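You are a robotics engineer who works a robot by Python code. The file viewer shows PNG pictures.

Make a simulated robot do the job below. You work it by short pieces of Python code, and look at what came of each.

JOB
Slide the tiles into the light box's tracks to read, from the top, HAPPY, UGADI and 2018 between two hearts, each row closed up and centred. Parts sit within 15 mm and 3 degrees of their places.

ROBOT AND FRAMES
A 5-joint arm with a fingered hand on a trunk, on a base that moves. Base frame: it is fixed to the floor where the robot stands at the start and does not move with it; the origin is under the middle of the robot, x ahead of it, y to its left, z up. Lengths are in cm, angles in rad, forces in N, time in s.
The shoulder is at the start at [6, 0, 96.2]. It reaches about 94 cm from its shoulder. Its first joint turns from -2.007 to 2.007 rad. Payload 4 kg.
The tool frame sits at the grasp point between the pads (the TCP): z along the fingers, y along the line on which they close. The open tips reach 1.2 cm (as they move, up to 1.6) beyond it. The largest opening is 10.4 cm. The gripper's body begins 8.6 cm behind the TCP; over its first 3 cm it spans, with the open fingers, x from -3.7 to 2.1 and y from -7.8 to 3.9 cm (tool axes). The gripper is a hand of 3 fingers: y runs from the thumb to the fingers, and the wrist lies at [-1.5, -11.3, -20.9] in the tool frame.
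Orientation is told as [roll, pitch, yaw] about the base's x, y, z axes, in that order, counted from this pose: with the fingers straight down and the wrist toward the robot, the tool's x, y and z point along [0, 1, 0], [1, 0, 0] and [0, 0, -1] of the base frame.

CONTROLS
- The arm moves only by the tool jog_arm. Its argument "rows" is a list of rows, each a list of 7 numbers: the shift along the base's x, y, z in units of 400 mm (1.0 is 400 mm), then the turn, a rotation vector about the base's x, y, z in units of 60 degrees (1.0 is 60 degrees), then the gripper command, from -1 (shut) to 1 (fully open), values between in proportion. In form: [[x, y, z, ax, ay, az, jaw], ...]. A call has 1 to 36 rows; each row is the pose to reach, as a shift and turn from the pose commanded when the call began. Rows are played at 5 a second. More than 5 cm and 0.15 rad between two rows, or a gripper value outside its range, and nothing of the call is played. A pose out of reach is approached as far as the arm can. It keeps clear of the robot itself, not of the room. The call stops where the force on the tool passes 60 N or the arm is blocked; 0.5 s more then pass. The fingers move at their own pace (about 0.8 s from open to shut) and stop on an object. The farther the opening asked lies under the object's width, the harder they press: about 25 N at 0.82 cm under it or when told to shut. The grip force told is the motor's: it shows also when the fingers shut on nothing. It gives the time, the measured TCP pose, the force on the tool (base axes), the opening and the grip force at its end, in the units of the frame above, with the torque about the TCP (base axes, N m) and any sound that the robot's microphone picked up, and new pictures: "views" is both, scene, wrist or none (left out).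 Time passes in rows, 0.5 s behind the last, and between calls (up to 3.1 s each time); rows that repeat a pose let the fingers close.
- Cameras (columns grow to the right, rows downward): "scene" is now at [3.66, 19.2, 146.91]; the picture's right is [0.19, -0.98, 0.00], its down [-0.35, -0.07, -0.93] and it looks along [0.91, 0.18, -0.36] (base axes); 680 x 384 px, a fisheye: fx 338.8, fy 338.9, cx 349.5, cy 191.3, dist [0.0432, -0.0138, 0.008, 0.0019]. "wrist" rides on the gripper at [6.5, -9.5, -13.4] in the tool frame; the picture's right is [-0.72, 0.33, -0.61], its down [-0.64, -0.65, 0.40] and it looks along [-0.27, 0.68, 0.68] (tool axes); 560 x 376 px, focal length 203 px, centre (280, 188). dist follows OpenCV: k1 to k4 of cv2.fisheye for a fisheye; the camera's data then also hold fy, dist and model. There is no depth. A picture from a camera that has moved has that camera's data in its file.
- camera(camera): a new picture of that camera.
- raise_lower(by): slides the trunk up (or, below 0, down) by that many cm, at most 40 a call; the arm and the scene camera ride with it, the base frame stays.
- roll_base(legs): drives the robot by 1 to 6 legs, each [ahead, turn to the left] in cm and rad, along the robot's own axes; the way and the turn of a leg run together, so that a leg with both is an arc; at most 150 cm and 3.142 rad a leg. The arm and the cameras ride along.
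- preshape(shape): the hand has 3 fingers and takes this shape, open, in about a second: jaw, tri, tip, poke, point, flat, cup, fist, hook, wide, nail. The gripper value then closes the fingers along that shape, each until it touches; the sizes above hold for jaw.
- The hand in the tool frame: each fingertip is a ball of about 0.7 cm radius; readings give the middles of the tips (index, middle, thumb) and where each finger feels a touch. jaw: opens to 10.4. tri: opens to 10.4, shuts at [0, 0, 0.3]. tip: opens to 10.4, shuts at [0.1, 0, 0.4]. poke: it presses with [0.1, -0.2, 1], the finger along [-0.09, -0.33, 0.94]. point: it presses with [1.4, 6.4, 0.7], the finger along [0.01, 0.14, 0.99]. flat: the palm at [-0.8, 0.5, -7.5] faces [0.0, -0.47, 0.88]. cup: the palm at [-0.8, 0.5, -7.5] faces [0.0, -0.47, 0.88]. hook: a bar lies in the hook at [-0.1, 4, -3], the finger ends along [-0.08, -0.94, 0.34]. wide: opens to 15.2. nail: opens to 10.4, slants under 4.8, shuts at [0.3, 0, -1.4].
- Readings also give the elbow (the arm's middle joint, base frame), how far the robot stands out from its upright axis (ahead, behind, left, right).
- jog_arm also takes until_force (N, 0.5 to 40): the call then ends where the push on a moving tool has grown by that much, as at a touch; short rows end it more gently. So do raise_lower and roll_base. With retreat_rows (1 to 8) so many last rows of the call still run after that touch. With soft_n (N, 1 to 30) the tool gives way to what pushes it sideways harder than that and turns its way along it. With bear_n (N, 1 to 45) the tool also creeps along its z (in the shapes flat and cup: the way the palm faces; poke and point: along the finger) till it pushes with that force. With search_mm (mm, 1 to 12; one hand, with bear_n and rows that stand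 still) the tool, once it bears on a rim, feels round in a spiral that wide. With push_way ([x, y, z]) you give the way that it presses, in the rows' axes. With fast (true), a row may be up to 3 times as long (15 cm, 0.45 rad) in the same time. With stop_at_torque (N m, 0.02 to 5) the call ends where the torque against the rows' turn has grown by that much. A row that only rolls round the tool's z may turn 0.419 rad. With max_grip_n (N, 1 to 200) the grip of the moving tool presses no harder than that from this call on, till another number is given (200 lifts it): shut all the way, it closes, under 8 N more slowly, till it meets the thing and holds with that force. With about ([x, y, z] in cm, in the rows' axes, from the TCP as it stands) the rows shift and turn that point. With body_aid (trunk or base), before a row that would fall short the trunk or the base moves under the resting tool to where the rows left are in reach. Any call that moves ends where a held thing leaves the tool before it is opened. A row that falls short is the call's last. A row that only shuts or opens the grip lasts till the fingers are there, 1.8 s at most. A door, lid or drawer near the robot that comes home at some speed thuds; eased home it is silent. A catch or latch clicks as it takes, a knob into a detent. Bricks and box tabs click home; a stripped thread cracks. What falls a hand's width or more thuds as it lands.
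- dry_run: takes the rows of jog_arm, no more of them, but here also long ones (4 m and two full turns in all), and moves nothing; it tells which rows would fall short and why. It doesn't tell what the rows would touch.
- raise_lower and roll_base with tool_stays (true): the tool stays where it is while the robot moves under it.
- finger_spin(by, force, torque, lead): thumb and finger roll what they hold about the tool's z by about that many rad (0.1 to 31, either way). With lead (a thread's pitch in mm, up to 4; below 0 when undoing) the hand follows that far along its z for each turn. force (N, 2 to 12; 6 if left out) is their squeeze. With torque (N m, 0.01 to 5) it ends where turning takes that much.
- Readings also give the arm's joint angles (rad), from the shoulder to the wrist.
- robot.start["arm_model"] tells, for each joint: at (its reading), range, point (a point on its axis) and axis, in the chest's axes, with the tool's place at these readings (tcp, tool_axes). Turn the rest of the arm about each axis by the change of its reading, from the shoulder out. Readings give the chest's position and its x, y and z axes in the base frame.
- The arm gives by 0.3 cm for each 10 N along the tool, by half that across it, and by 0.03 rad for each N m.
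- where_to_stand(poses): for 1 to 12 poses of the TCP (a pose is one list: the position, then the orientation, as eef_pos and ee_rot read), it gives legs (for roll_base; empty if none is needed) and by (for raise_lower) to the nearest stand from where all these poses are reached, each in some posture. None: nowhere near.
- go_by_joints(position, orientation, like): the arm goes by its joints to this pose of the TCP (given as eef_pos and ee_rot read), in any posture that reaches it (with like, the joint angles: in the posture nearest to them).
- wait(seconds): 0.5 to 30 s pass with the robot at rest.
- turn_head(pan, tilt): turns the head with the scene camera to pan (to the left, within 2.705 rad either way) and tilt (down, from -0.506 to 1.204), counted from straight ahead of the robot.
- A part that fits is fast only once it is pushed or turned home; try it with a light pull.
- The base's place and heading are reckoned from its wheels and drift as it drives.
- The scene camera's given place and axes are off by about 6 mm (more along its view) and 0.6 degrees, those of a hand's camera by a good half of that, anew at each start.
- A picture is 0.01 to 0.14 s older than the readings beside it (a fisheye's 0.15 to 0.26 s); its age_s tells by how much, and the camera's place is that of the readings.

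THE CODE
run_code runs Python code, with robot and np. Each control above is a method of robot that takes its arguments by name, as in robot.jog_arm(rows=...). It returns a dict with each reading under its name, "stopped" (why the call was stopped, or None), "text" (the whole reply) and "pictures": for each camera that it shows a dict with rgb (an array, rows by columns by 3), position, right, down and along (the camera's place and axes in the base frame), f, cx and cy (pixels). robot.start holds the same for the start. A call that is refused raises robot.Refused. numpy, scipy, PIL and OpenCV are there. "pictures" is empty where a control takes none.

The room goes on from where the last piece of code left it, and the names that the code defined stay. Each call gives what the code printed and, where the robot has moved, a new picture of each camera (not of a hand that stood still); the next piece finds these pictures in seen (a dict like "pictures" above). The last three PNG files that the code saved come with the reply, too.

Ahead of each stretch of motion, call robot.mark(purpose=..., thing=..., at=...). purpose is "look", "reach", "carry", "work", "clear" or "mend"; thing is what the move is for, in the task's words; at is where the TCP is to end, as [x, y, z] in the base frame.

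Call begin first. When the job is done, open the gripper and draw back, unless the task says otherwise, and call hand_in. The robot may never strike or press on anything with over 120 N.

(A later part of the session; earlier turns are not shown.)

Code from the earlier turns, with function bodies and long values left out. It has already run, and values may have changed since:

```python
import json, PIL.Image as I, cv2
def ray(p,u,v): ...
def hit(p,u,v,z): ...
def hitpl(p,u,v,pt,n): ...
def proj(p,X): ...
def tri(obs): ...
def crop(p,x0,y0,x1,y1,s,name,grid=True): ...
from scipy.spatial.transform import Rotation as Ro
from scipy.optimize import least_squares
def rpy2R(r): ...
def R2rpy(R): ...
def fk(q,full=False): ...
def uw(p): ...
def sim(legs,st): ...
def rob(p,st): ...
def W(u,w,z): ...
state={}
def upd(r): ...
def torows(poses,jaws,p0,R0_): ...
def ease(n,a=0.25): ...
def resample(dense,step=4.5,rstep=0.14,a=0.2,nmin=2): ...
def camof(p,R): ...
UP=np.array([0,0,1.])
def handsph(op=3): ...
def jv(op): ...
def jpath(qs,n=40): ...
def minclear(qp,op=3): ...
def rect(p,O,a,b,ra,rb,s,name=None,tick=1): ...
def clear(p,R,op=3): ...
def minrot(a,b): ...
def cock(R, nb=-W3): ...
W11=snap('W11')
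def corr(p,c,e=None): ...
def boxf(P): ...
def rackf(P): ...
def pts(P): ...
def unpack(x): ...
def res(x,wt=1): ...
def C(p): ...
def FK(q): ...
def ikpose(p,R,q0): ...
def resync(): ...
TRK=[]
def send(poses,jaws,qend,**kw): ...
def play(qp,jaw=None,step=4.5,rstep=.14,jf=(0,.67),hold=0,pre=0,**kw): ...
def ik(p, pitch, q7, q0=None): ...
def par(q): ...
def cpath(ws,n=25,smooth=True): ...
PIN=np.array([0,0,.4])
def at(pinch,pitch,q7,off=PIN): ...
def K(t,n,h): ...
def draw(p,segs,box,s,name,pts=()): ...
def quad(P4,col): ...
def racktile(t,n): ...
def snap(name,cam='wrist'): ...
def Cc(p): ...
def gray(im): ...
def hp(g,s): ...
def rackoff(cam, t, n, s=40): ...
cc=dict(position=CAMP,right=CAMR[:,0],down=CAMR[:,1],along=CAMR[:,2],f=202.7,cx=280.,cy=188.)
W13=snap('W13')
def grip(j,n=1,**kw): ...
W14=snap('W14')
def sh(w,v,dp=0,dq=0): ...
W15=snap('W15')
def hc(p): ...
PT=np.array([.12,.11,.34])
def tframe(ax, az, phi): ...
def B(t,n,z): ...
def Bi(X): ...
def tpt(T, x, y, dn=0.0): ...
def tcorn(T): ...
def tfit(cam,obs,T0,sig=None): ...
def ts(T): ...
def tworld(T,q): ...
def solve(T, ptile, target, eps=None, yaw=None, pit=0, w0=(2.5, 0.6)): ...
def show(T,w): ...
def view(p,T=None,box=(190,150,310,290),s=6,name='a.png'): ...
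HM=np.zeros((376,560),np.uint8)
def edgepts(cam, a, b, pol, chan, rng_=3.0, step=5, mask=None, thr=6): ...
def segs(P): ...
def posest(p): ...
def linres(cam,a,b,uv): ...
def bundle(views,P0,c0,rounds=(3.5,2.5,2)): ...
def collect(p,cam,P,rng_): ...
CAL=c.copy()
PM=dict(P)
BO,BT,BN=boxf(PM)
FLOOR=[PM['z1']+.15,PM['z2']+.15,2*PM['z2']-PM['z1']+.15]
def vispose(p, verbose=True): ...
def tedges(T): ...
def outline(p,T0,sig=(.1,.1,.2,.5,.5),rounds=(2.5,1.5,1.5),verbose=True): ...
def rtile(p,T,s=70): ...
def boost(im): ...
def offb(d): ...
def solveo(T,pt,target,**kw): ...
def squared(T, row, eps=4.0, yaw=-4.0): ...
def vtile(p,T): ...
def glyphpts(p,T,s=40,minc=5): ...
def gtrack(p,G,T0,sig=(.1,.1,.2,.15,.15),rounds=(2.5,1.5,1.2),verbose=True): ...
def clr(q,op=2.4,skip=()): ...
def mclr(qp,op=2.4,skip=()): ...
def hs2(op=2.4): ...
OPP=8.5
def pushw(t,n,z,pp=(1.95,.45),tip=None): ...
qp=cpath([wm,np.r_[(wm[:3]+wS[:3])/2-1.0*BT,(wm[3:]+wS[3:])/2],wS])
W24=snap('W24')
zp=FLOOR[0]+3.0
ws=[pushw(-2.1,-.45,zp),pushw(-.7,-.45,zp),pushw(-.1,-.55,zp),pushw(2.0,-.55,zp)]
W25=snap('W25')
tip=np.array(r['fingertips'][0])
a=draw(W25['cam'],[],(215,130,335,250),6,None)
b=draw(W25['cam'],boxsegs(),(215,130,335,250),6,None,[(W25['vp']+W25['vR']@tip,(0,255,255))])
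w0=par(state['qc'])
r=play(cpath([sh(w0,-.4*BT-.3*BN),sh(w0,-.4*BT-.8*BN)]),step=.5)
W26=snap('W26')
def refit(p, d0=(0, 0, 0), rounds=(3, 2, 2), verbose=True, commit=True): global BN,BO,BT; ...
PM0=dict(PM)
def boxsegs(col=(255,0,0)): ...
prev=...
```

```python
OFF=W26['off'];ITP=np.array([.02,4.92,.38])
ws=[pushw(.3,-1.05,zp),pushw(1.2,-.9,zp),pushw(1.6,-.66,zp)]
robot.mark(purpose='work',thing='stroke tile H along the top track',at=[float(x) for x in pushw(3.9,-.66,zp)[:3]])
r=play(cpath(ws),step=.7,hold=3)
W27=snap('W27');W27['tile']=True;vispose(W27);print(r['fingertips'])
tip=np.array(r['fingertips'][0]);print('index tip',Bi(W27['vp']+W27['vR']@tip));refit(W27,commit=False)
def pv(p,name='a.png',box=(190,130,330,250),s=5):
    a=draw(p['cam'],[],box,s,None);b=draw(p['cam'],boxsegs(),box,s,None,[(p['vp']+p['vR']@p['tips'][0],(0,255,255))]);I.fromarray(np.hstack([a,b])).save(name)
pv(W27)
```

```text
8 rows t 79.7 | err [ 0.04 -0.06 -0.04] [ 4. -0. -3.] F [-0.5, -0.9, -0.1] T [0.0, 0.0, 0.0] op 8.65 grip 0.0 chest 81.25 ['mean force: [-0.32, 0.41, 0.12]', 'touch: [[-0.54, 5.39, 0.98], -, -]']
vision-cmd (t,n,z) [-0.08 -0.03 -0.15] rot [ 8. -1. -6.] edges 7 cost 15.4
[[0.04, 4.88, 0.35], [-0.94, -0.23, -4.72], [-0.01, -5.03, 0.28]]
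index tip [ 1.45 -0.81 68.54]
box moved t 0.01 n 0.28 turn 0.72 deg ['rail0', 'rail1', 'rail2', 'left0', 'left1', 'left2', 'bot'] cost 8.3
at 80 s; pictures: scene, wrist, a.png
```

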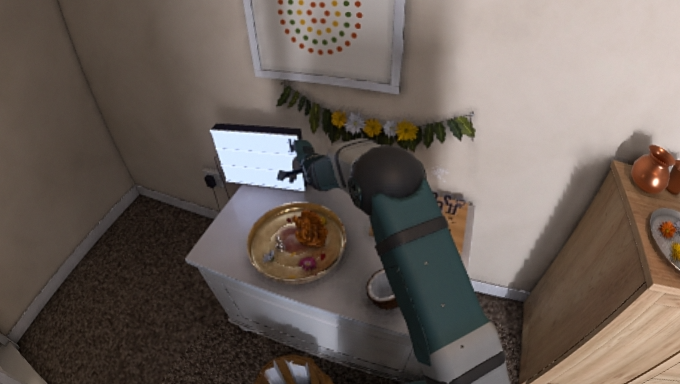

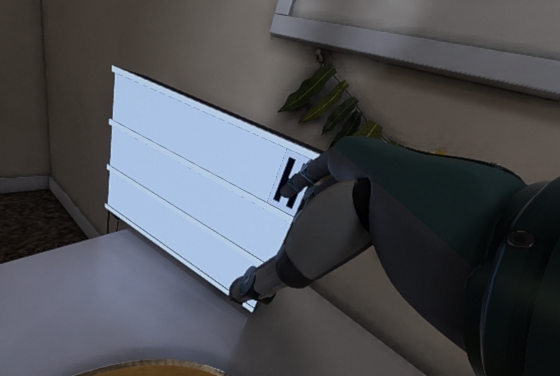

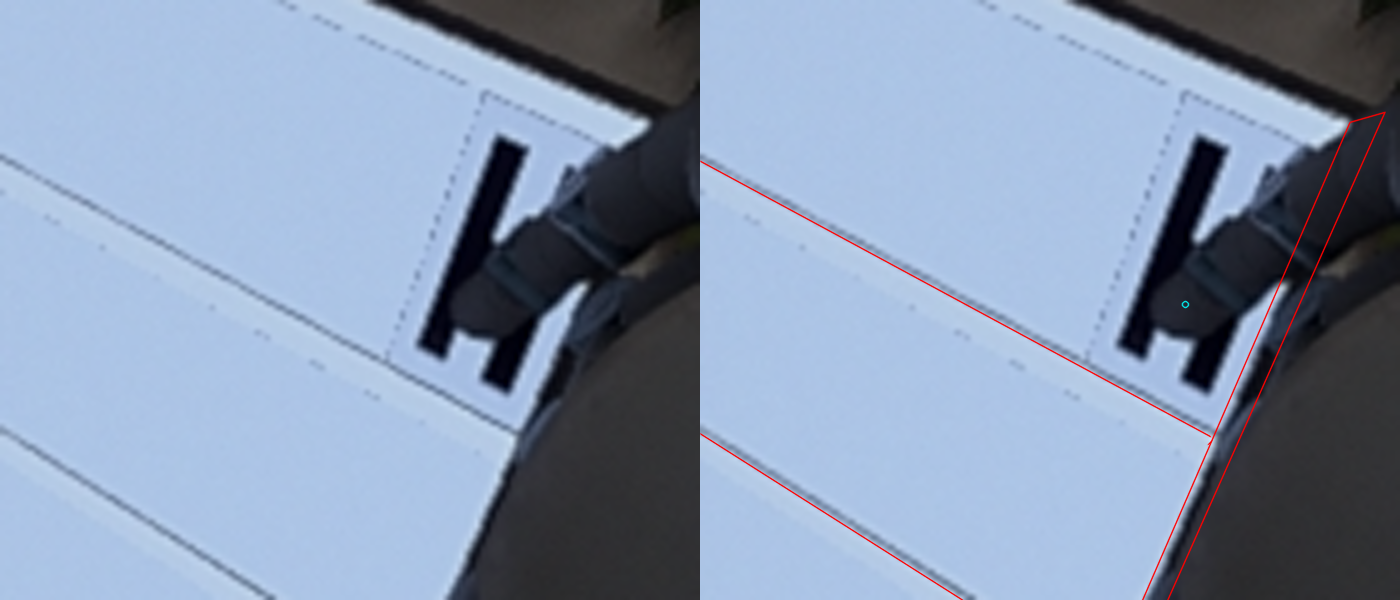

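```python
def lean(p,rounds=(4,3,2)):
    base=corr(posest(p),CAL);S0_=segs(PM);piv=B(0,PM['bd'],PM['bz'])
    def camx(x):
        Rm=(Ro.from_rotvec(x[2]*UP)*Ro.from_rotvec(x[3]*BT)).as_matrix();c_=corr(base,x[4:]);o=dict(c_)
        o['position']=Rm.T@(c_['position']-piv-x[0]*BT-x[1]*BN)+piv
        for k in('right','down','along'):o[k]=Rm.T@c_[k]
        return o
    x=np.zeros(10)
    for rg in rounds:
        D=[(k,v) for k,v in collect(p,camx(x),PM,rg) if k[:2] not in('r0','r1','r2','r3')]
        f=lambda x:np.concatenate([linres(camx(x),S0_[k][0],S0_[k][1],uv)/(.25*np.sqrt(len(uv)/2)) for k,uv in D]+[x[4:]/np.r_[[.06]*3,[.0015]*3],x[:4]/[2,2,.2,.2]])
        o=least_squares(f,x,loss='soft_l1');x=o.x
    print('box t %.2f n %.2f turn %.2f lean %.2f deg cost %.1f'%(x[0],x[1],np.degrees(x[2]),np.degrees(x[3]),o.cost));return camx(x)
print(np.cross(BT,UP)@BN)
for p in (W26,W27):_=lean(p)
R=FK(state['qc'])[1];print(R.T@BN,R.T@BT,R.T@UP)
```

```text
1.0
box t -0.06 n 0.02 turn 0.04 lean -0.13 deg cost 8.3
box t 0.05 n 0.29 turn 0.72 lean -0.02 deg cost 8.2
[-0.38  0.88  0.3 ] [0.83 0.18 0.52] [ 0.4   0.45 -0.8 ]
at 80 s; pictures: none, as the robot has not moved
```

```python
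refit(W27);vispose(W27)
print('tip seen',Bi(W27['vp']+W27['vR']@ITP),'commanded',Bi(FK(state['qc'])[0]+FK(state['qc'])[1]@ITP))
w0=par(state['qc']);tp0=FK(state['qc'])[0]+FK(state['qc'])[1]@ITP
r=play(cpath([at(tp0+2.4*BT+.06*BN,w0[3],w0[4],ITP)]),step=.6,until_force=2,hold=2)
W28=snap('W28');W28['tile']=True;refit(W28,commit=False);vispose(W28);print(r['fingertips']);print('tip seen',Bi(W28['vp']+W28['vR']@ITP))
pv(W28)
```

```text
box moved t 0.01 n 0.28 turn 0.72 deg ['rail0', 'rail1', 'rail2', 'left0', 'left1', 'left2', 'bot'] cost 8.3
vision-cmd (t,n,z) [ 0.    0.04 -0.07] rot [ 5. -0. -2.] edges 7 cost 8.3
tip seen [ 1.57 -0.96 68.61] commanded [ 1.58 -1.   68.68]
7 rows t 81.3 | err [0.02 0.14 0.04] [3. 0. 1.] F [0.2, 0.4, -0.2] T [0.01, -0.01, -0.01] op 8.72 grip 0.0 chest 81.25 ['mean force: [-0.24, 0.06, 0.22]']
box moved t 0.03 n 0.00 turn 0.10 deg ['rail0', 'rail1', 'rail2', 'left0', 'left1', 'left2', 'bot'] cost 7.9
vision-cmd (t,n,z) [0.15 0.05 0.11] rot [ 4. -0. -1.] edges 7 cost 8.2
[[0.04, 4.88, 0.35], [-0.94, -0.23, -4.72], [-0.01, -5.03, 0.28]]
tip seen [ 4.14 -0.88 68.79]
at 81 s; pictures: scene, wrist, a.png
```

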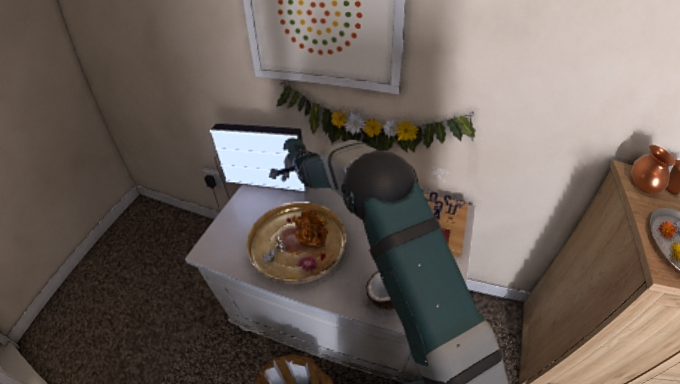

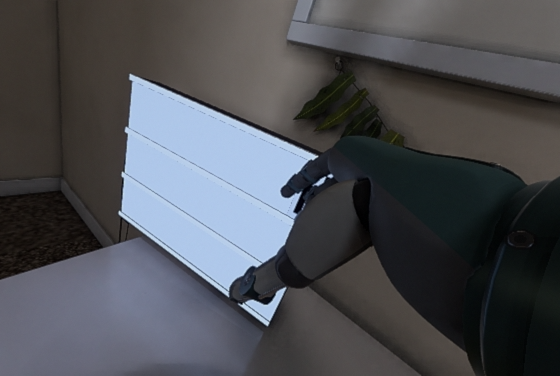

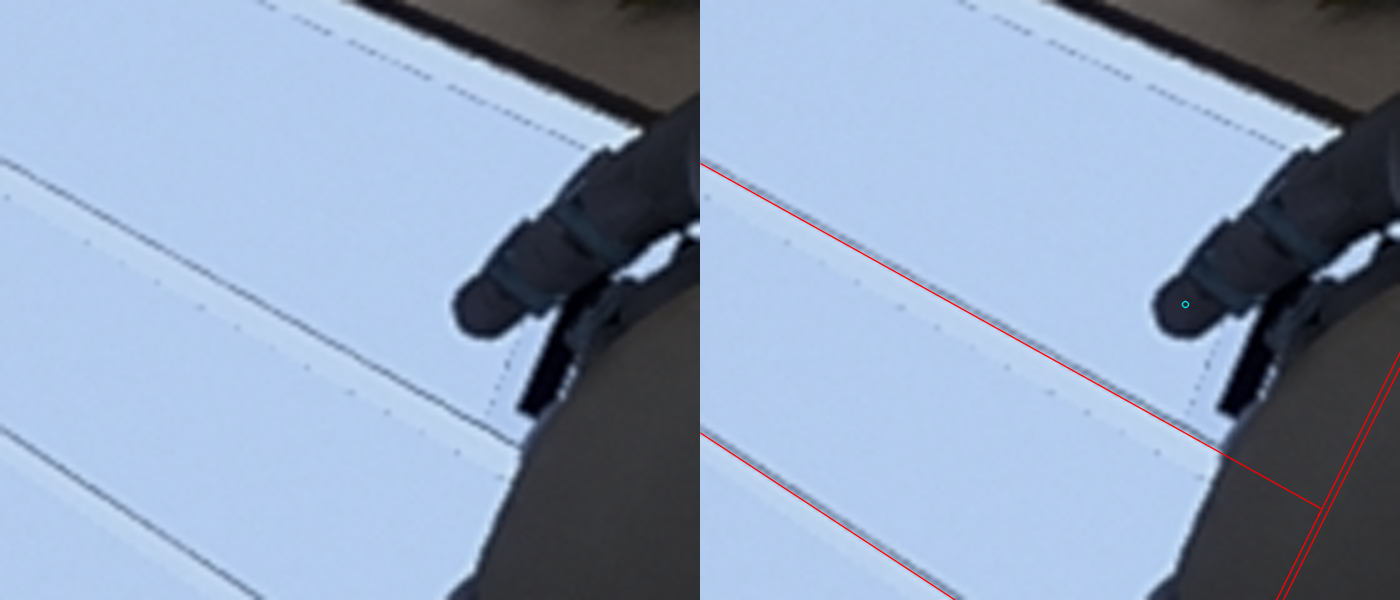

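```python
refit(W28);vispose(W28);OFF=W28['off'];print(offb(OFF))
ws=[pushw(3.7,-1.35,zp),pushw(0,-1.4,zp),pushw(-1.3,-1.15,zp),pushw(-1.5,-.85,zp),pushw(-.9,-.79,zp),pushw(1.0,-.79,zp)]
robot.mark(purpose='mend',thing='push tile H along the top track by its edge',at=[float(x) for x in pushw(2.1,-.79,zp)[:3]])
qp=cpath(ws);print(mclr(qp,OPP))
r=play(qp,step=.8,hold=2)
W29=snap('W29');W29['tile']=True;refit(W29,commit=False);vispose(W29);print(r['fingertips']);print('tip seen',Bi(W29['vp']+W29['vR']@ITP))
pv(W29)
```

```text
box moved t 0.03 n 0.00 turn 0.10 deg ['rail0', 'rail1', 'rail2', 'left0', 'left1', 'left2', 'bot'] cost 7.9
vision-cmd (t,n,z) [0.19 0.03 0.11] rot [ 4. -0.  0.] edges 7 cost 7.9
[0.19 0.03 0.11]
{'box': (0.5, 'i1'), 'wall': (9.7, 'i1'), 'idol': (4.1, 't2'), 'plate': (9.4, 'thumb'), 'table': (12.6, 'thumb'), 'coco': (19.4, 'wr')}
15 rows t 84.4 | err [-0.2  -0.08  0.03] [ 2. -5. -2.] F [-0.3, 0.3, -1.2] T [0.01, 0.03, -0.01] op 8.72 grip 0.0 chest 81.25 ['mean force: [-0.55, 0.18, -0.04]']
box moved t -0.00 n 0.04 turn 0.01 deg ['rail0', 'rail1', 'rail2', 'left0', 'left1', 'left2', 'bot'] cost 8.1
vision-cmd (t,n,z) [-0.06 -0.09  0.09] rot [ 2. -5. -1.] edges 7 cost 8.2
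[[0.04, 4.88, 0.35], [-0.94, -0.23, -4.72], [-0.01, -5.03, 0.28]]
tip seen [ 0.74 -0.91 68.7 ]
at 84 s; pictures: scene, wrist, a.png
```

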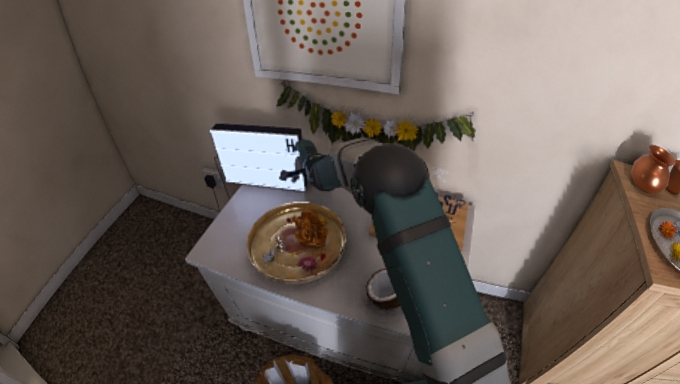

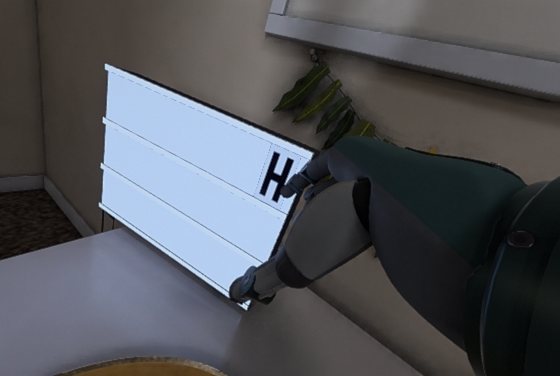

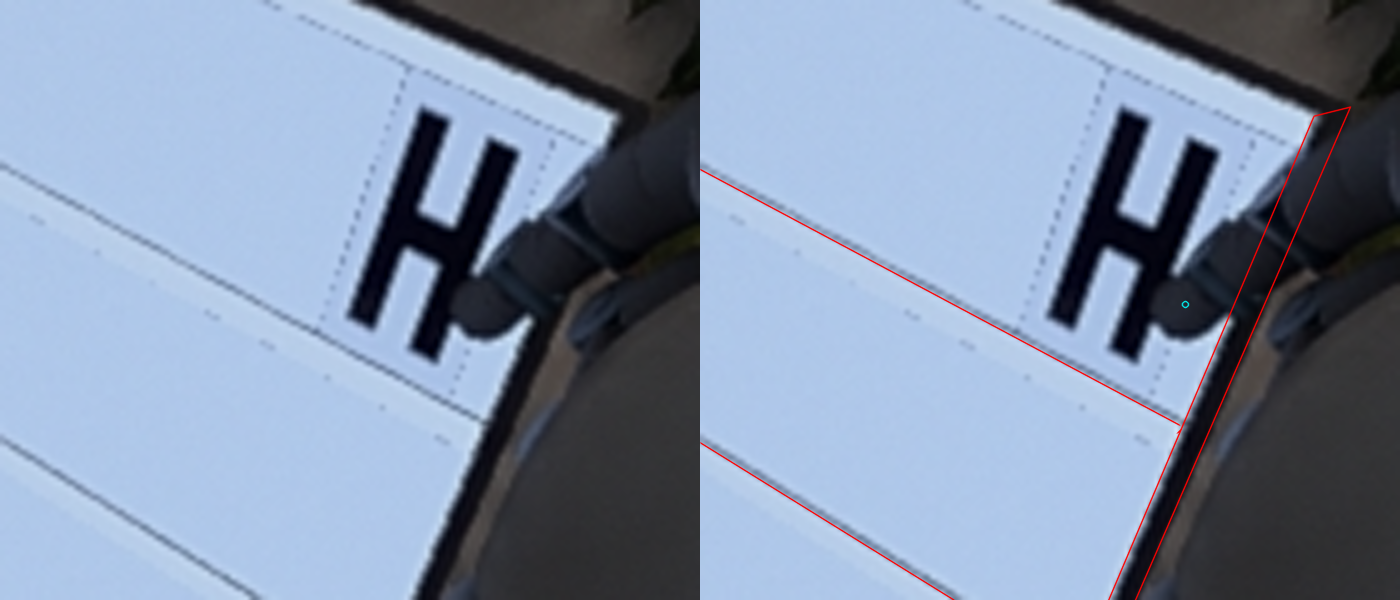

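```python
w0=par(state['qc']);tp0=FK(state['qc'])[0]+FK(state['qc'])[1]@ITP
r=play(cpath([at(tp0+1.5*BT+.02*BN,w0[3],w0[4],ITP)]),step=.6,hold=1)
W30=snap('W30');W30['tile']=True;refit(W30,commit=False);vispose(W30);print('tip seen',Bi(W30['vp']+W30['vR']@ITP))
def face(p,name='b.png',t1=20,s=50,cam=None):
    return rect(cam or p['cam'],B(0,-.08,0),-BT,UP,(-t1,2.5),(50,74),s,name,1)
_=face(W30,'a.png',12)
```

```text
4 rows t 85.4 | err [-0.08  0.01  0.1 ] [ 2. -0. -1.] F [0.0, -0.2, -0.2] T [-0.01, 0.0, -0.01] op 8.72 grip 0.0 chest 81.25 []
box moved t -0.15 n 0.16 turn 0.31 deg ['rail0', 'rail1', 'rail2', 'left0', 'left1', 'left2', 'bot'] cost 8.7
vision-cmd (t,n,z) [ 0.   -0.06  0.09] rot [ 3. -2. -1.] edges 7 cost 10.4
tip seen [ 2.32 -0.85 68.69]
at 85 s; pictures: scene, wrist, a.png
```

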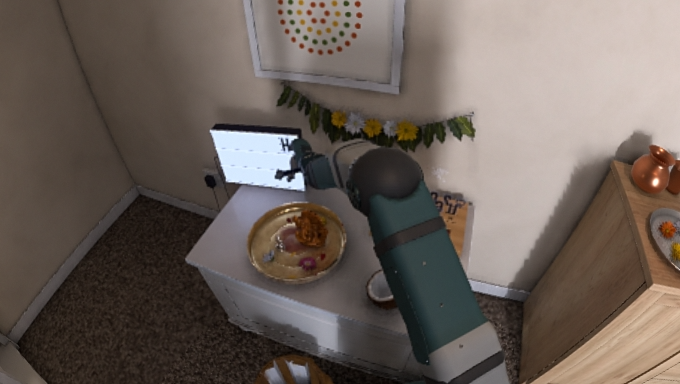

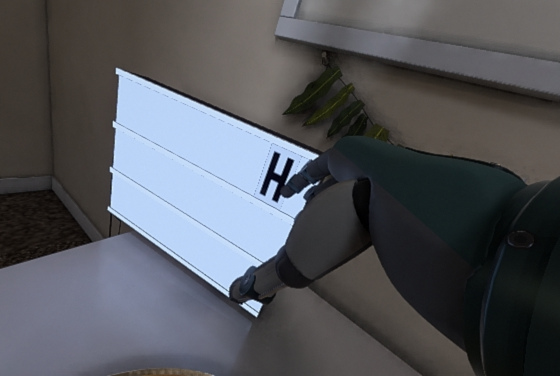

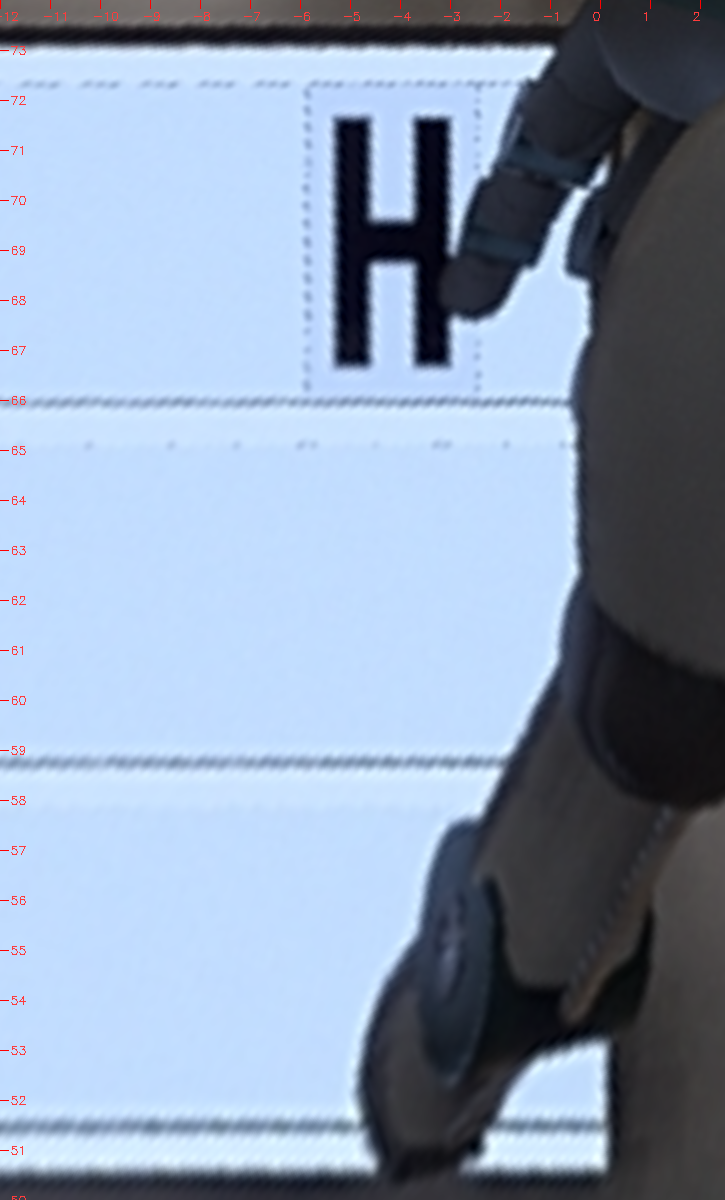

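```python
print('box from its start: t %.2f n %.2f turn %.2f'%((BO-boxf(PM0)[0])@BT,(BO-boxf(PM0)[0])@BN,np.degrees(PM['ba']-PM0['ba'])))
T0_=np.array([0,0,np.radians(25),2.8,1.2])
wG=solve(T0_,PIN,(1.0,1.9,62.3),yaw=0);q=ik(wG[:3],*wG[3:])[0];print(q,clr(q,6.5))
wG0=solve(T0_,PIN,(-2.6,1.8,62.8),yaw=0)
ws=[pushw(1.5,-1.6,zp),pushw(-2.4,-1.4,zp-.8),wG0,wG]
qp=cpath(ws);print(mclr(qp[:50],8.5),mclr(qp[50:],6.5))
ix=np.array([Bi(FK(q)[0]+FK(q)[1]@[0,4.3,.4]) for q in qp]);print(ix[::6].T)
robot.mark(purpose='mend',thing='draw the light box back to its place',at=[float(x) for x in wG[:3]])
```

```text
box from its start: t 2.73 n 0.25 turn -0.10
[-0.25  1.4   0.35  0.61  0.7 ] {'box': (0.7, 'mid'), 'wall': (2.2, 'i2'), 'idol': (11.2, 'p3'), 'plate': (9.3, 'thumb'), 'table': (10.7, 'thumb'), 'coco': (22.4, 'fore')}
{'box': (0.5, 'i1'), 'wall': (10.2, 'i1'), 'idol': (3.2, 't2'), 'plate': (8.6, 'thumb'), 'table': (11.9, 'thumb'), 'coco': (18.2, 'wr')} {'box': (0.7, 'mid'), 'wall': (1.1, 'mid'), 'idol': (3.5, 't3'), 'plate': (8.5, 'thumb'), 'table': (10.7, 'thumb'), 'coco': (18.1, 'wr')}
[[ 2.22  1.98  1.73  1.48  1.24  0.5  -0.61 -1.71 -2.52 -3.39 -3.83 -3.67 -3.05 -2.41 -1.74 -0.78  0.3 ]
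 [-1.32 -1.56 -1.79 -1.98 -2.14 -2.36 -2.39 -2.26 -2.04 -1.06  0.94  3.19  5.25  6.26  6.38  6.35  6.26]
 [68.3  68.3  68.3  68.3  68.3  68.24 68.06 67.81 67.57 66.9  65.67 64.33 63.19 62.72 62.59 62.47 62.36]]
at 85 s; pictures: none, as the robot has not moved
```

```python
r=play(qp,jv(6.3),step=2.2,jf=(.25,.65))
W31=snap('W31');W31['tile']=True;refit(W31,commit=False);vispose(W31);print([Bi(W31['vp']+W31['vR']@t) for t in W31['tips']])
pv(W31,box=(190,130,340,300),s=4)
```

```text
11 rows t 88.0 | err [ 0.05 -0.09  0.1 ] [ 3.  2. -4.] F [-0.1, 0.1, 0.3] T [0.04, 0.0, -0.01] op 6.3 grip 0.0 chest 81.25 []
box moved t 0.22 n 0.09 turn 0.21 deg ['rail0', 'rail1', 'rail2', 'toplip', 'topb', 'left2', 'bot'] cost 10.3
vision-cmd (t,n,z) [-0.14  0.06  0.09] rot [ 2.  4. -7.] edges 7 cost 14.3
[array([ 0.84,  5.74, 62.39]), array([-2.24,  1.6 , 66.47]), array([ 0.82, -1.97, 62.55])]
at 88 s; pictures: scene, wrist, a.png
```

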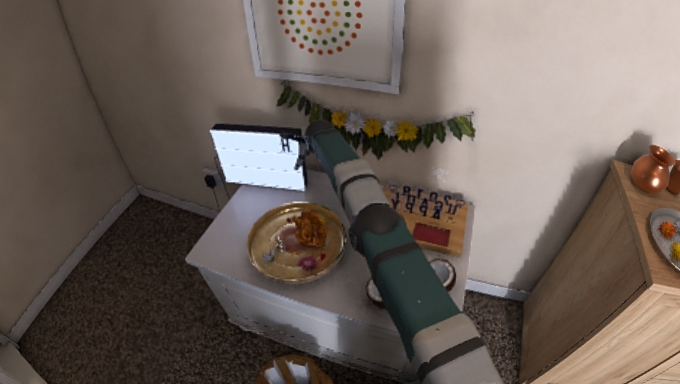

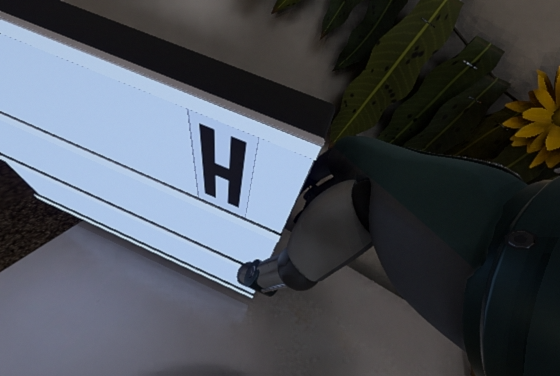

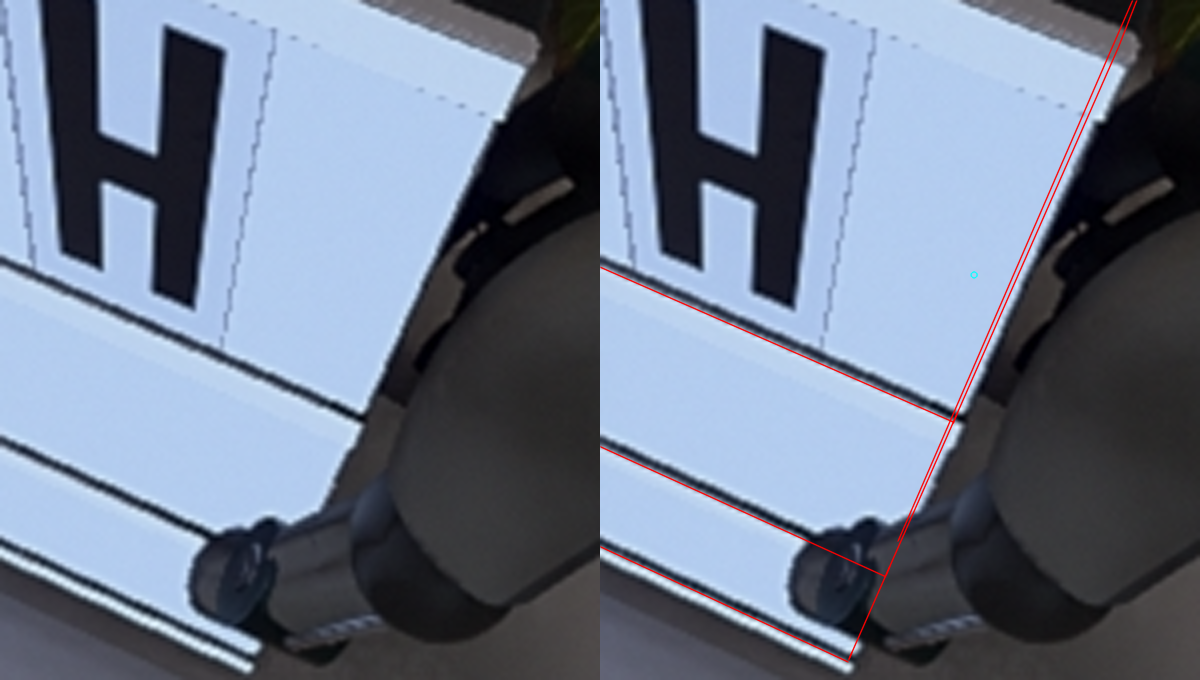

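```python
r=grip(jv(2.6),3,max_grip_n=5);print(r['fingertips'])
w0=par(state['qc'])
if 2.5<r['opening']<5:
    r=play(cpath([sh(w0,-2.65*BT-.35*BN)]),step=.6,hold=1)
    r=grip(jv(6.3),2)
W32=snap('W32');W32['tile']=True
def collect(p,cam,P,rng_):
    g=gray(p['rgb']);cb=Bi(cam['position']);m=handmask(p);out=[]
    for k,(a,b,pol) in segs(P).items():
        if k in('r0','r1','r2','r3','topk','sbot','sidek') or cb[1]>-2:continue
        if k=='back' and cb[0]>-1.5:continue
        if k in('toplip','topb') and cb[2]<76:continue
        pts_=edgepts(cam,a,b,pol,g,rng_ if k!='toplip' else min(rng_,2.5),step=4 if k[:4] in('face','left') else 5,mask=m,thr=40 if k[:4] in('face','left') else 6)
        if len(pts_)>1:out.append((k,np.array(pts_)))
    return out
def handmask(p):
    m=np.zeros((376,560),np.uint8)
    cv2.fillPoly(m,[np.array([(338,130),(322,150),(283,215),(274,245),(290,288),(315,288),(374,252),(410,315),(465,376),(560,376),(560,170),(500,158),(400,138)])],1)
    cam=corr(cc,CAL);tp=p.get('tips')
    if tp is None:return HM
    a=proj(cam,tp[0])[0];b=proj(cam,tp[2])[0]
    cv2.line(m,tuple(a.round().astype(int)),(305,178),1,24);cv2.line(m,(305,178),(340,160),1,34);cv2.line(m,tuple(b.round().astype(int)),(292,258),1,38)
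    if p.get('held'):cv2.fillPoly(m,[np.array([(252,195),(228,203),(215,232),(222,248),(255,260),(290,230)])],1)
    return m
refit(W32,(-2.8,-.3,0),rounds=(7,5,3,2,2));vispose(W32)
print('box from its start: t %.2f n %.2f turn %.2f'%((BO-boxf(PM0)[0])@BT,(BO-boxf(PM0)[0])@BN,np.degrees(PM['ba']-PM0['ba'])))
pv(W32,box=(190,130,340,300),s=4)
```

```text
3 rows t 89.7 | err [ 0.06 -0.08  0.05] [ 3.  2. -4.] F [-0.7, 0.1, -0.4] T [0.03, 0.02, -0.04] op 3.71 grip 4.9 chest 81.25 ['mean force: [-0.17, -0.21, -0.01]', 'touch: [[0.01, 1.87, 0.38], -, [0.04, -2.21, 0.26]]']
[[0.0, 2.34, 0.39], [-0.88, -0.3, -5.59], [0.01, -2.78, 0.26]]
7 rows t 91.4 | err [ 0.09 -0.1  -0.03] [0. 1. 1.] F [0.1, 1.1, 0.8] T [0.03, -0.02, -0.03] op 3.65 grip 5.7 chest 81.25 ['touch: [[0.01, 1.81, 0.44], -, [-0.08, -2.19, 0.27]]']
2 rows t 92.8 | err [ 0.1  -0.09 -0.04] [-1. -0.  2.] F [-0.8, -0.4, 0.0] T [0.02, 0.01, -0.02] op 6.34 grip 0.1 chest 81.25 ['mean force: [-0.1, 0.04, 0.25]']
box moved t -2.64 n -0.45 turn -1.10 deg ['rail0', 'rail1', 'rail2', 'toplip', 'topb', 'back', 'left2', 'bot'] cost 18.1
vision-cmd (t,n,z) [-0.04  0.16  0.01] rot [-2.  1.  2.] edges 7 cost 14.4
box from its start: t 0.08 n -0.20 turn -1.21
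at 93 s; pictures: scene, wrist, a.png
```

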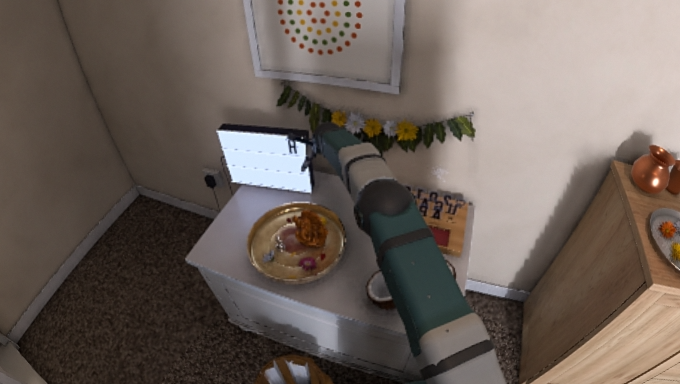

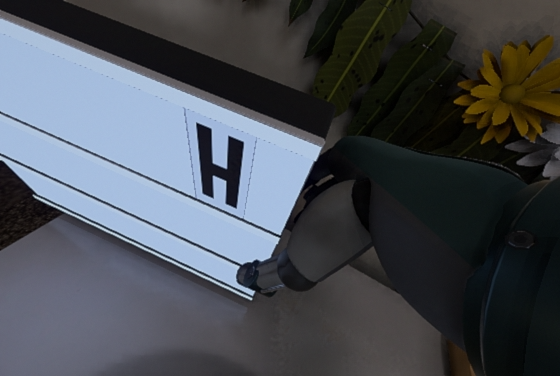

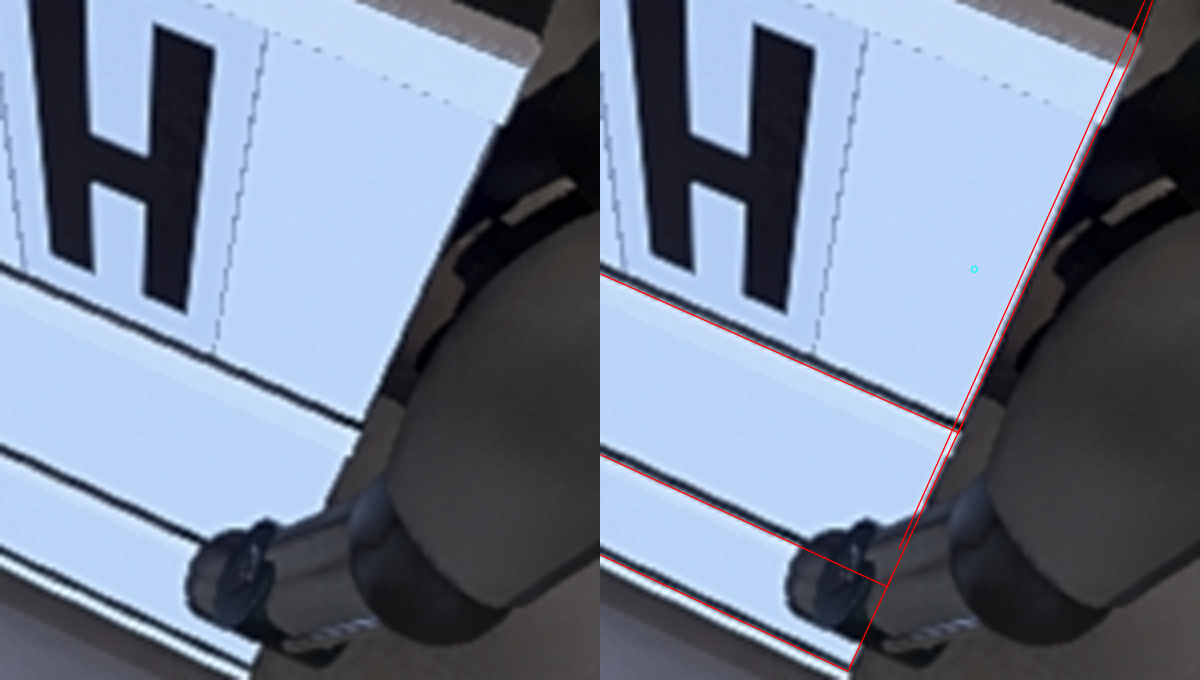

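```python
RO,RT,RN=rackf(PM);RO=RO+PM['rz']*UP
REF=corr(posest(W11),CAL)
_=rect(REF,RO,RT,RN,(0,27),(8,20),50,'a.png',1)
def rackoff(cam,t,n,s=40):
    ref=hp(gray(rect(REF,RO,RT,RN,(t-1.2,t+1.2),(n+.55,n+2.4),s)),s)
    im=hp(gray(rect(cam,RO,RT,RN,(t-2.2,t+2.2),(n-.45,n+3.4),s)),s)
    m=cv2.matchTemplate(im,ref,cv2.TM_CCOEFF_NORMED);_,v,_,(x,y)=cv2.minMaxLoc(m)
    return round(x/s-1,3),round(1-y/s,3),round(v,2)
print(rackoff(Cc(W13),4.9,10.3),rackoff(Cc(W14),4.9,10.3),rackoff(Cc(W15),4.9,10.3))
p,R=FK(W14['qc']);d=p+R@PT-RO;print('H pinch in rack frame',d@RT,d@RN,d[2])
_=rect(corr(posest(W15),CAL),RO,RT,RN,(2,12),(9,13),120,'b.png',.5)
_=rect(W32['cam'],B(0,-.08,0),-BT,UP,(-7,1),(64.5,73.5),110,'c.png',.5)
```

```text
(0.1, 0.25, 0.98) (0.1, 0.25, 0.98) (0.05, 0.025, 0.99)
H pinch in rack frame 5.891149339999995 10.3178712563194 3.7325866102372487
at 93 s; pictures: a.png, b.png, c.png
```

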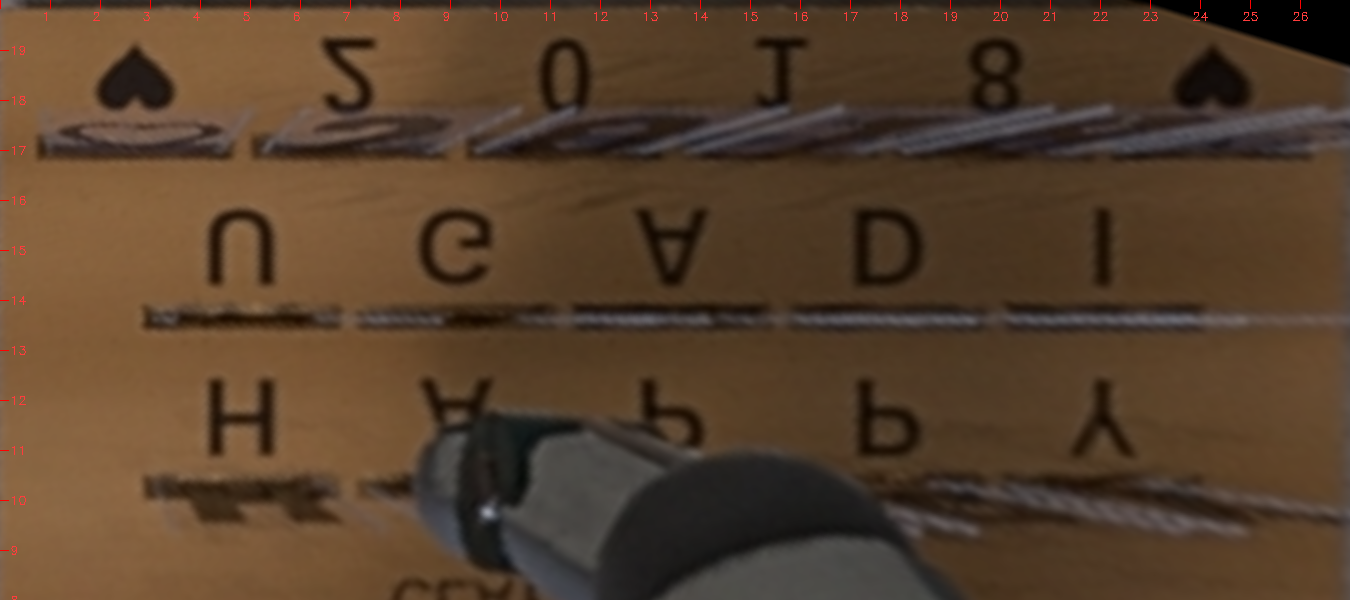

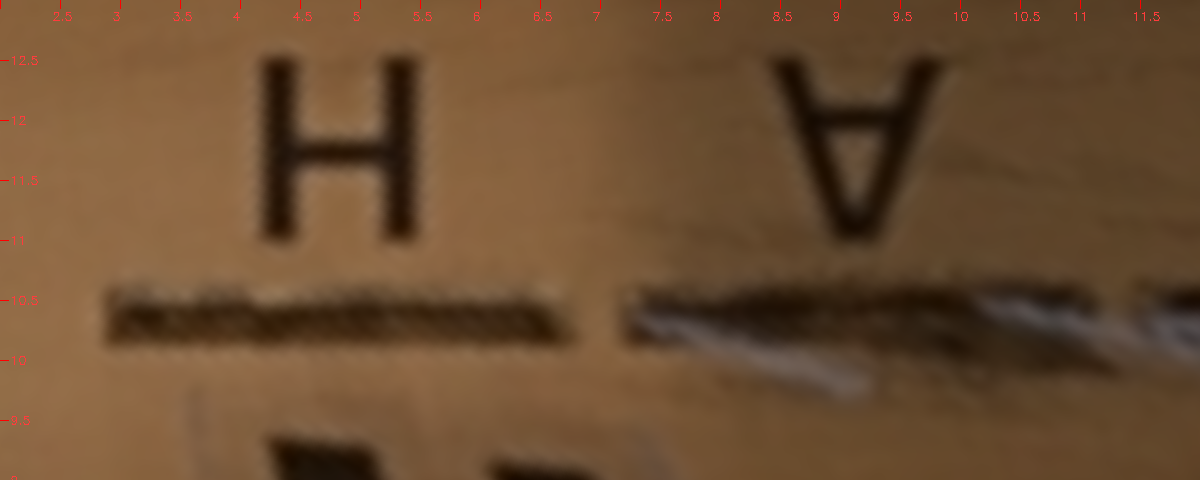

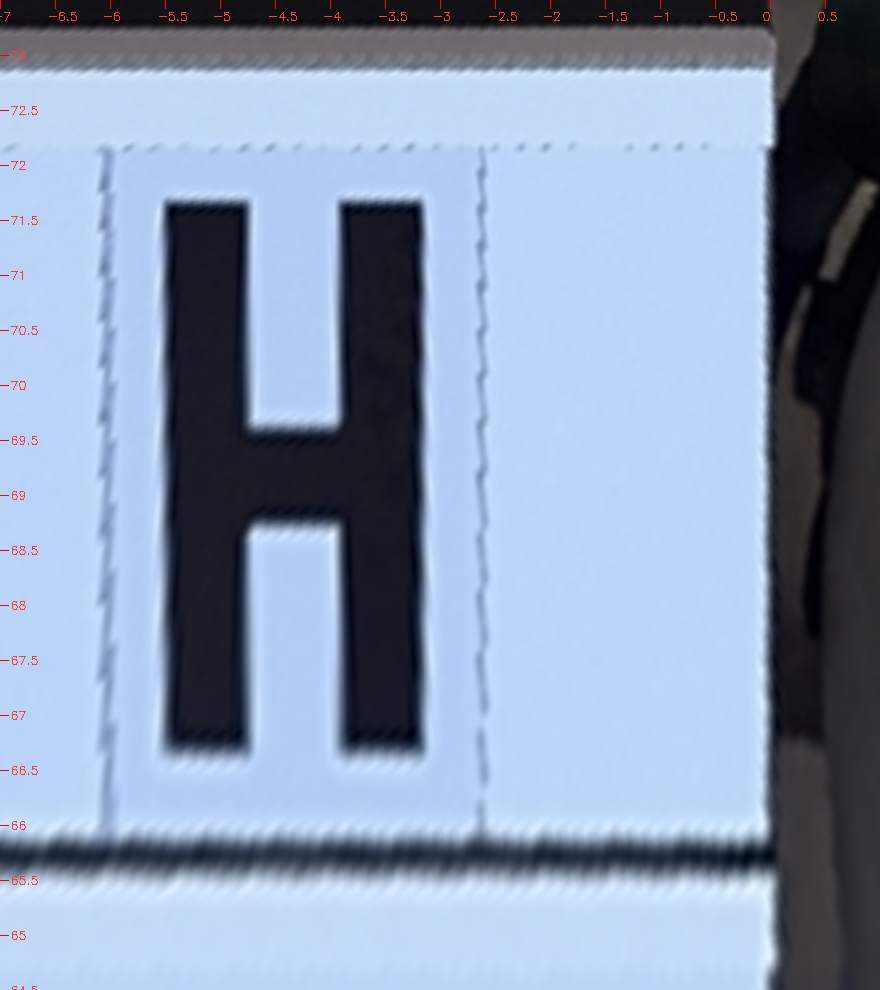

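```python
TW=3.5
SLOT={0:[(c_,4.83+4.3*i,10.28) for i,c_ in enumerate('HAPPY')],1:[(c_,4.83+4.3*i,13.68) for i,c_ in enumerate('UGADI')],2:[(c_,2.68+4.3*i,17.12) for i,c_ in enumerate(['heart','2','0','1','8','heart'])]}
def pickpose(row,i,dt=.1,dn=.1,mg=1.0):
    nm,tc,n0=SLOT[row][i];gp=K(tc+1.07+dt,n0+dn,3.75);best=None
    for pitch in np.arange(3.0,3.52,.025):
        for q7 in np.arange(-2.95,-2.4,.05):
            w=at(gp,pitch,q7,PT);q,e=ik(w[:3],*w[3:])
            if e>.05 or q[2]<.4:continue
            ck=cock(FK(q)[1],-RN);sc=ck[0]-.25*ck[3]
            if best is not None and sc>=best[0]:continue
            if min(clr(q,2.4)['wall'][0],clr(ik(w[:3]+3*UP,*w[3:])[0],2.4)['wall'][0])<mg:continue
            best=(sc,w,ck,q,clr(q)['wall'])
    return best
PICK={}
for row in range(3):
    for i in range(len(SLOT[row])):
        b=pickpose(row,i);PICK[row,i]=b;print(row,SLOT[row][i][0],b[1][3:],b[2].round(0),b[3],b[4])
```

```text
0 H [ 3.47 -2.9 ] [18. 18. -1.  5.] [ 0.26  1.11  0.91  1.45 -2.9 ] (1.3, 'wr')
0 A [ 3.5  -2.85] [17. 17.  1.  6.] [ 0.18  1.18  0.77  1.54 -2.85] (1.0, 'wr')
0 P [ 3.45 -2.75] [20. 20. -0.  7.] [ 0.11  1.19  0.76  1.5  -2.75] (1.0, 'wr')
0 P [ 3.45 -2.7 ] [21. 21.  1.  8.] [ 0.05  1.28  0.58  1.59 -2.7 ] (1.3, 'wr')
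0 Y [ 3.42 -2.75] [23. 22.  6.  5.] [-0.01  1.37  0.4   1.65 -2.75] (2.2, 'wr')
1 U [ 3.32 -2.9 ] [27. 27. -2.  3.] [ 0.26  1.09  0.93  1.3  -2.9 ] (1.4, 'wr')
1 G [ 3.35 -2.85] [26. 26. -1.  4.] [ 0.2   1.16  0.8   1.39 -2.85] (1.0, 'wr')
1 A [ 3.35 -2.75] [26. 26. -2.  6.] [ 0.13  1.23  0.66  1.46 -2.75] (1.1, 'wr')
1 D [ 3.3 -2.7] [29. 29. -1.  5.] [ 0.07  1.25  0.63  1.42 -2.7 ] (1.1, 'wr')
1 I [ 3.27 -2.65] [30. 30. -1.  4.] [ 0.01  1.34  0.45  1.49 -2.65] (1.8, 'wr')
2 heart [ 3.17 -2.95] [35. 35. -3.  2.] [ 0.31  1.07  0.97  1.13 -2.95] (1.5, 'wr')
2 2 [ 3.2 -2.9] [34. 34. -2.  2.] [ 0.24  1.13  0.87  1.21 -2.9 ] (1.0, 'wr')
2 0 [ 3.2 -2.8] [34. 34. -3.  3.] [ 0.18  1.18  0.76  1.26 -2.8 ] (1.0, 'wr')
2 1 [ 3.15 -2.75] [37. 37. -3.  2.] [ 0.11  1.18  0.76  1.21 -2.75] (1.0, 'wr')
2 8 [ 3.05 -2.7 ] [42. 42. -4. -1.] [ 0.06  1.14  0.85  1.06 -2.7 ] (1.9, 't3')
2 heart [ 3.05 -2.65] [42. 42. -4. -1.] [-0.    1.23  0.67  1.14 -2.65] (1.9, 't3')
at 93 s; pictures: none, as the robot has not moved
```

```python
def run(qp,jaw=None,**kw):
    # play a path; split it if it needs more than 36 rows
    n=len(resample([FK(q) for q in qp],kw.get('step',4.5),kw.get('rstep',.14))[0])+kw.get('hold',0)+kw.get('pre',0)
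    if n<=36:return play(qp,jaw,**kw)
    k2=dict(kw);k2['rstep']=.149
    if len(resample([FK(q) for q in qp],kw.get('step',4.5),.149)[0])+kw.get('hold',0)<=36:return play(qp,jaw,**k2)
    m=int(len(qp)*.7);play(qp[:m+1],jaw,**kw);return play(qp[m:],jaw,**kw)
def rack_ws(row,i,q7a,z=66):
    wg=PICK[row,i][1];u=uw(wg)[0]
    pre=sh(wg,3.4*UP-.35*RN)
    mid=np.r_[W((u+44)/2,27.5,z),(wg[3]+2.6)/2,q7a+(wg[4]-q7a)*.55]
    return [mid,pre],wg
def torack(row,i,first,z=66,jf=(.1,.6),go=True):
    ws,wg=rack_ws(row,i,first[-1][4],z);qp=cpath(first+ws);print(mclr(qp,3.))
    low=min([min((FK(q)[0]+FK(q)[1]@np.array(t))[2] for t in([0,2,.4],[0,-2,.4])) for q in qp if uw(FK(q)[0])[0]<34]);print('lowest tip over the rack %.1f'%low)
    if not go:return
    robot.mark(purpose='reach',thing='tile '+SLOT[row][i][0],at=[float(x) for x in wg[:3]])
    r=run(qp,jv(2.5),jf=jf)
    if r['stopped']:return
    p=snap('pre');nm,tc,n0=SLOT[row][i];o=findrack(p,row,i)
    assert abs(o[0])<.6 and abs(o[1])<.6,o
    wg=at(K(tc+1.07+o[0],n0-.05+o[1],3.75),wg[3],wg[4],PT)
    r=play(cpath([wg]),step=1.3)
    p=snap('at');o=findrack(p,row,i);cur['off']=o;cur['at']=p
    P_,R=FK(state['qc']);d=P_+R@PT-RO;print('pinch from slot middle: t %.2f n %.2f h %.2f'%(d@RT-tc-o[0],d@RN-n0-o[1],d[2]),r['fingertips'])
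    a=draw(Cc(p),[],(215,180,315,280),6,None)
    b=draw(Cc(p),quad(racktile(tc+o[0],n0+o[1]),(0,255,0)),(215,180,315,280),6,None,[(P_+R@PT,(255,0,0))]);I.fromarray(np.hstack([a,b])).save('a.png')
def findrack(p,row,i):
    os_=[]
    for rr,ii in [(row,i),(row,i-1),(row+1,i),(row+1,i-1),(row+1,i+1),(row-1,i-1),(row-1,i-2),(row,i-2)]:
        if rr in SLOT and 0<=ii<len(SLOT[rr]) and (rr,ii) not in[(0,1),(0,2)]:
            o=rackoff(Cc(p),*SLOT[rr][ii][1:])
            if o[2]>.8:os_.append(o)
    o=np.median(np.array(os_),0);print('rack offset',o,len(os_));return o
cur={}
w0=par(state['qc'])
first=[sh(w0,-3.2*BT+.3*UP),np.r_[B(-8,-2.5,64.5),2.55,.25]]
torack(0,1,first,jf=(.25,.6),go=False)
```

```text
{'box': (-0.7, 'thumb'), 'wall': (0.9, 'i3'), 'idol': (6.9, 'i3'), 'plate': (10.2, 'thumb'), 'table': (9.8, 'thumb'), 'coco': (10.7, 'i2')}
lowest tip over the rack 60.1
at 93 s; pictures: none, as the robot has not moved
```

```python
torack(0,1,first,jf=(.3,.65))
```

```text
{'box': (-0.7, 'thumb'), 'wall': (0.9, 'i3'), 'idol': (6.9, 'i3'), 'plate': (10.2, 'thumb'), 'table': (9.8, 'thumb'), 'coco': (10.7, 'i2')}
lowest tip over the rack 60.1
32 rows t 99.6 | err [ 0.08  0.12 -0.13] [-2.  3. -4.] F [-0.8, 0.2, -1.1] T [-0.02, -0.06, 0.02] op 2.35 grip 0.1 chest 81.25 []
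rack offset [-0.04  0.12  0.98] 4
4 rows t 100.9 | err [0.08 0.04 0.  ] [-0. -1.  1.] F [0.5, -0.5, -0.3] T [0.0, 0.0, 0.0] op 2.35 grip 0.1 chest 81.25 []
rack offset [ 0.   -0.03  0.98] 4
pinch from slot middle: t 1.04 n 0.11 h 3.75 [[0.06, 2.04, 0.42], [-0.95, -0.41, -4.74], [0.05, -2.09, 0.48]]
at 101 s; pictures: scene, wrist, a.png
```

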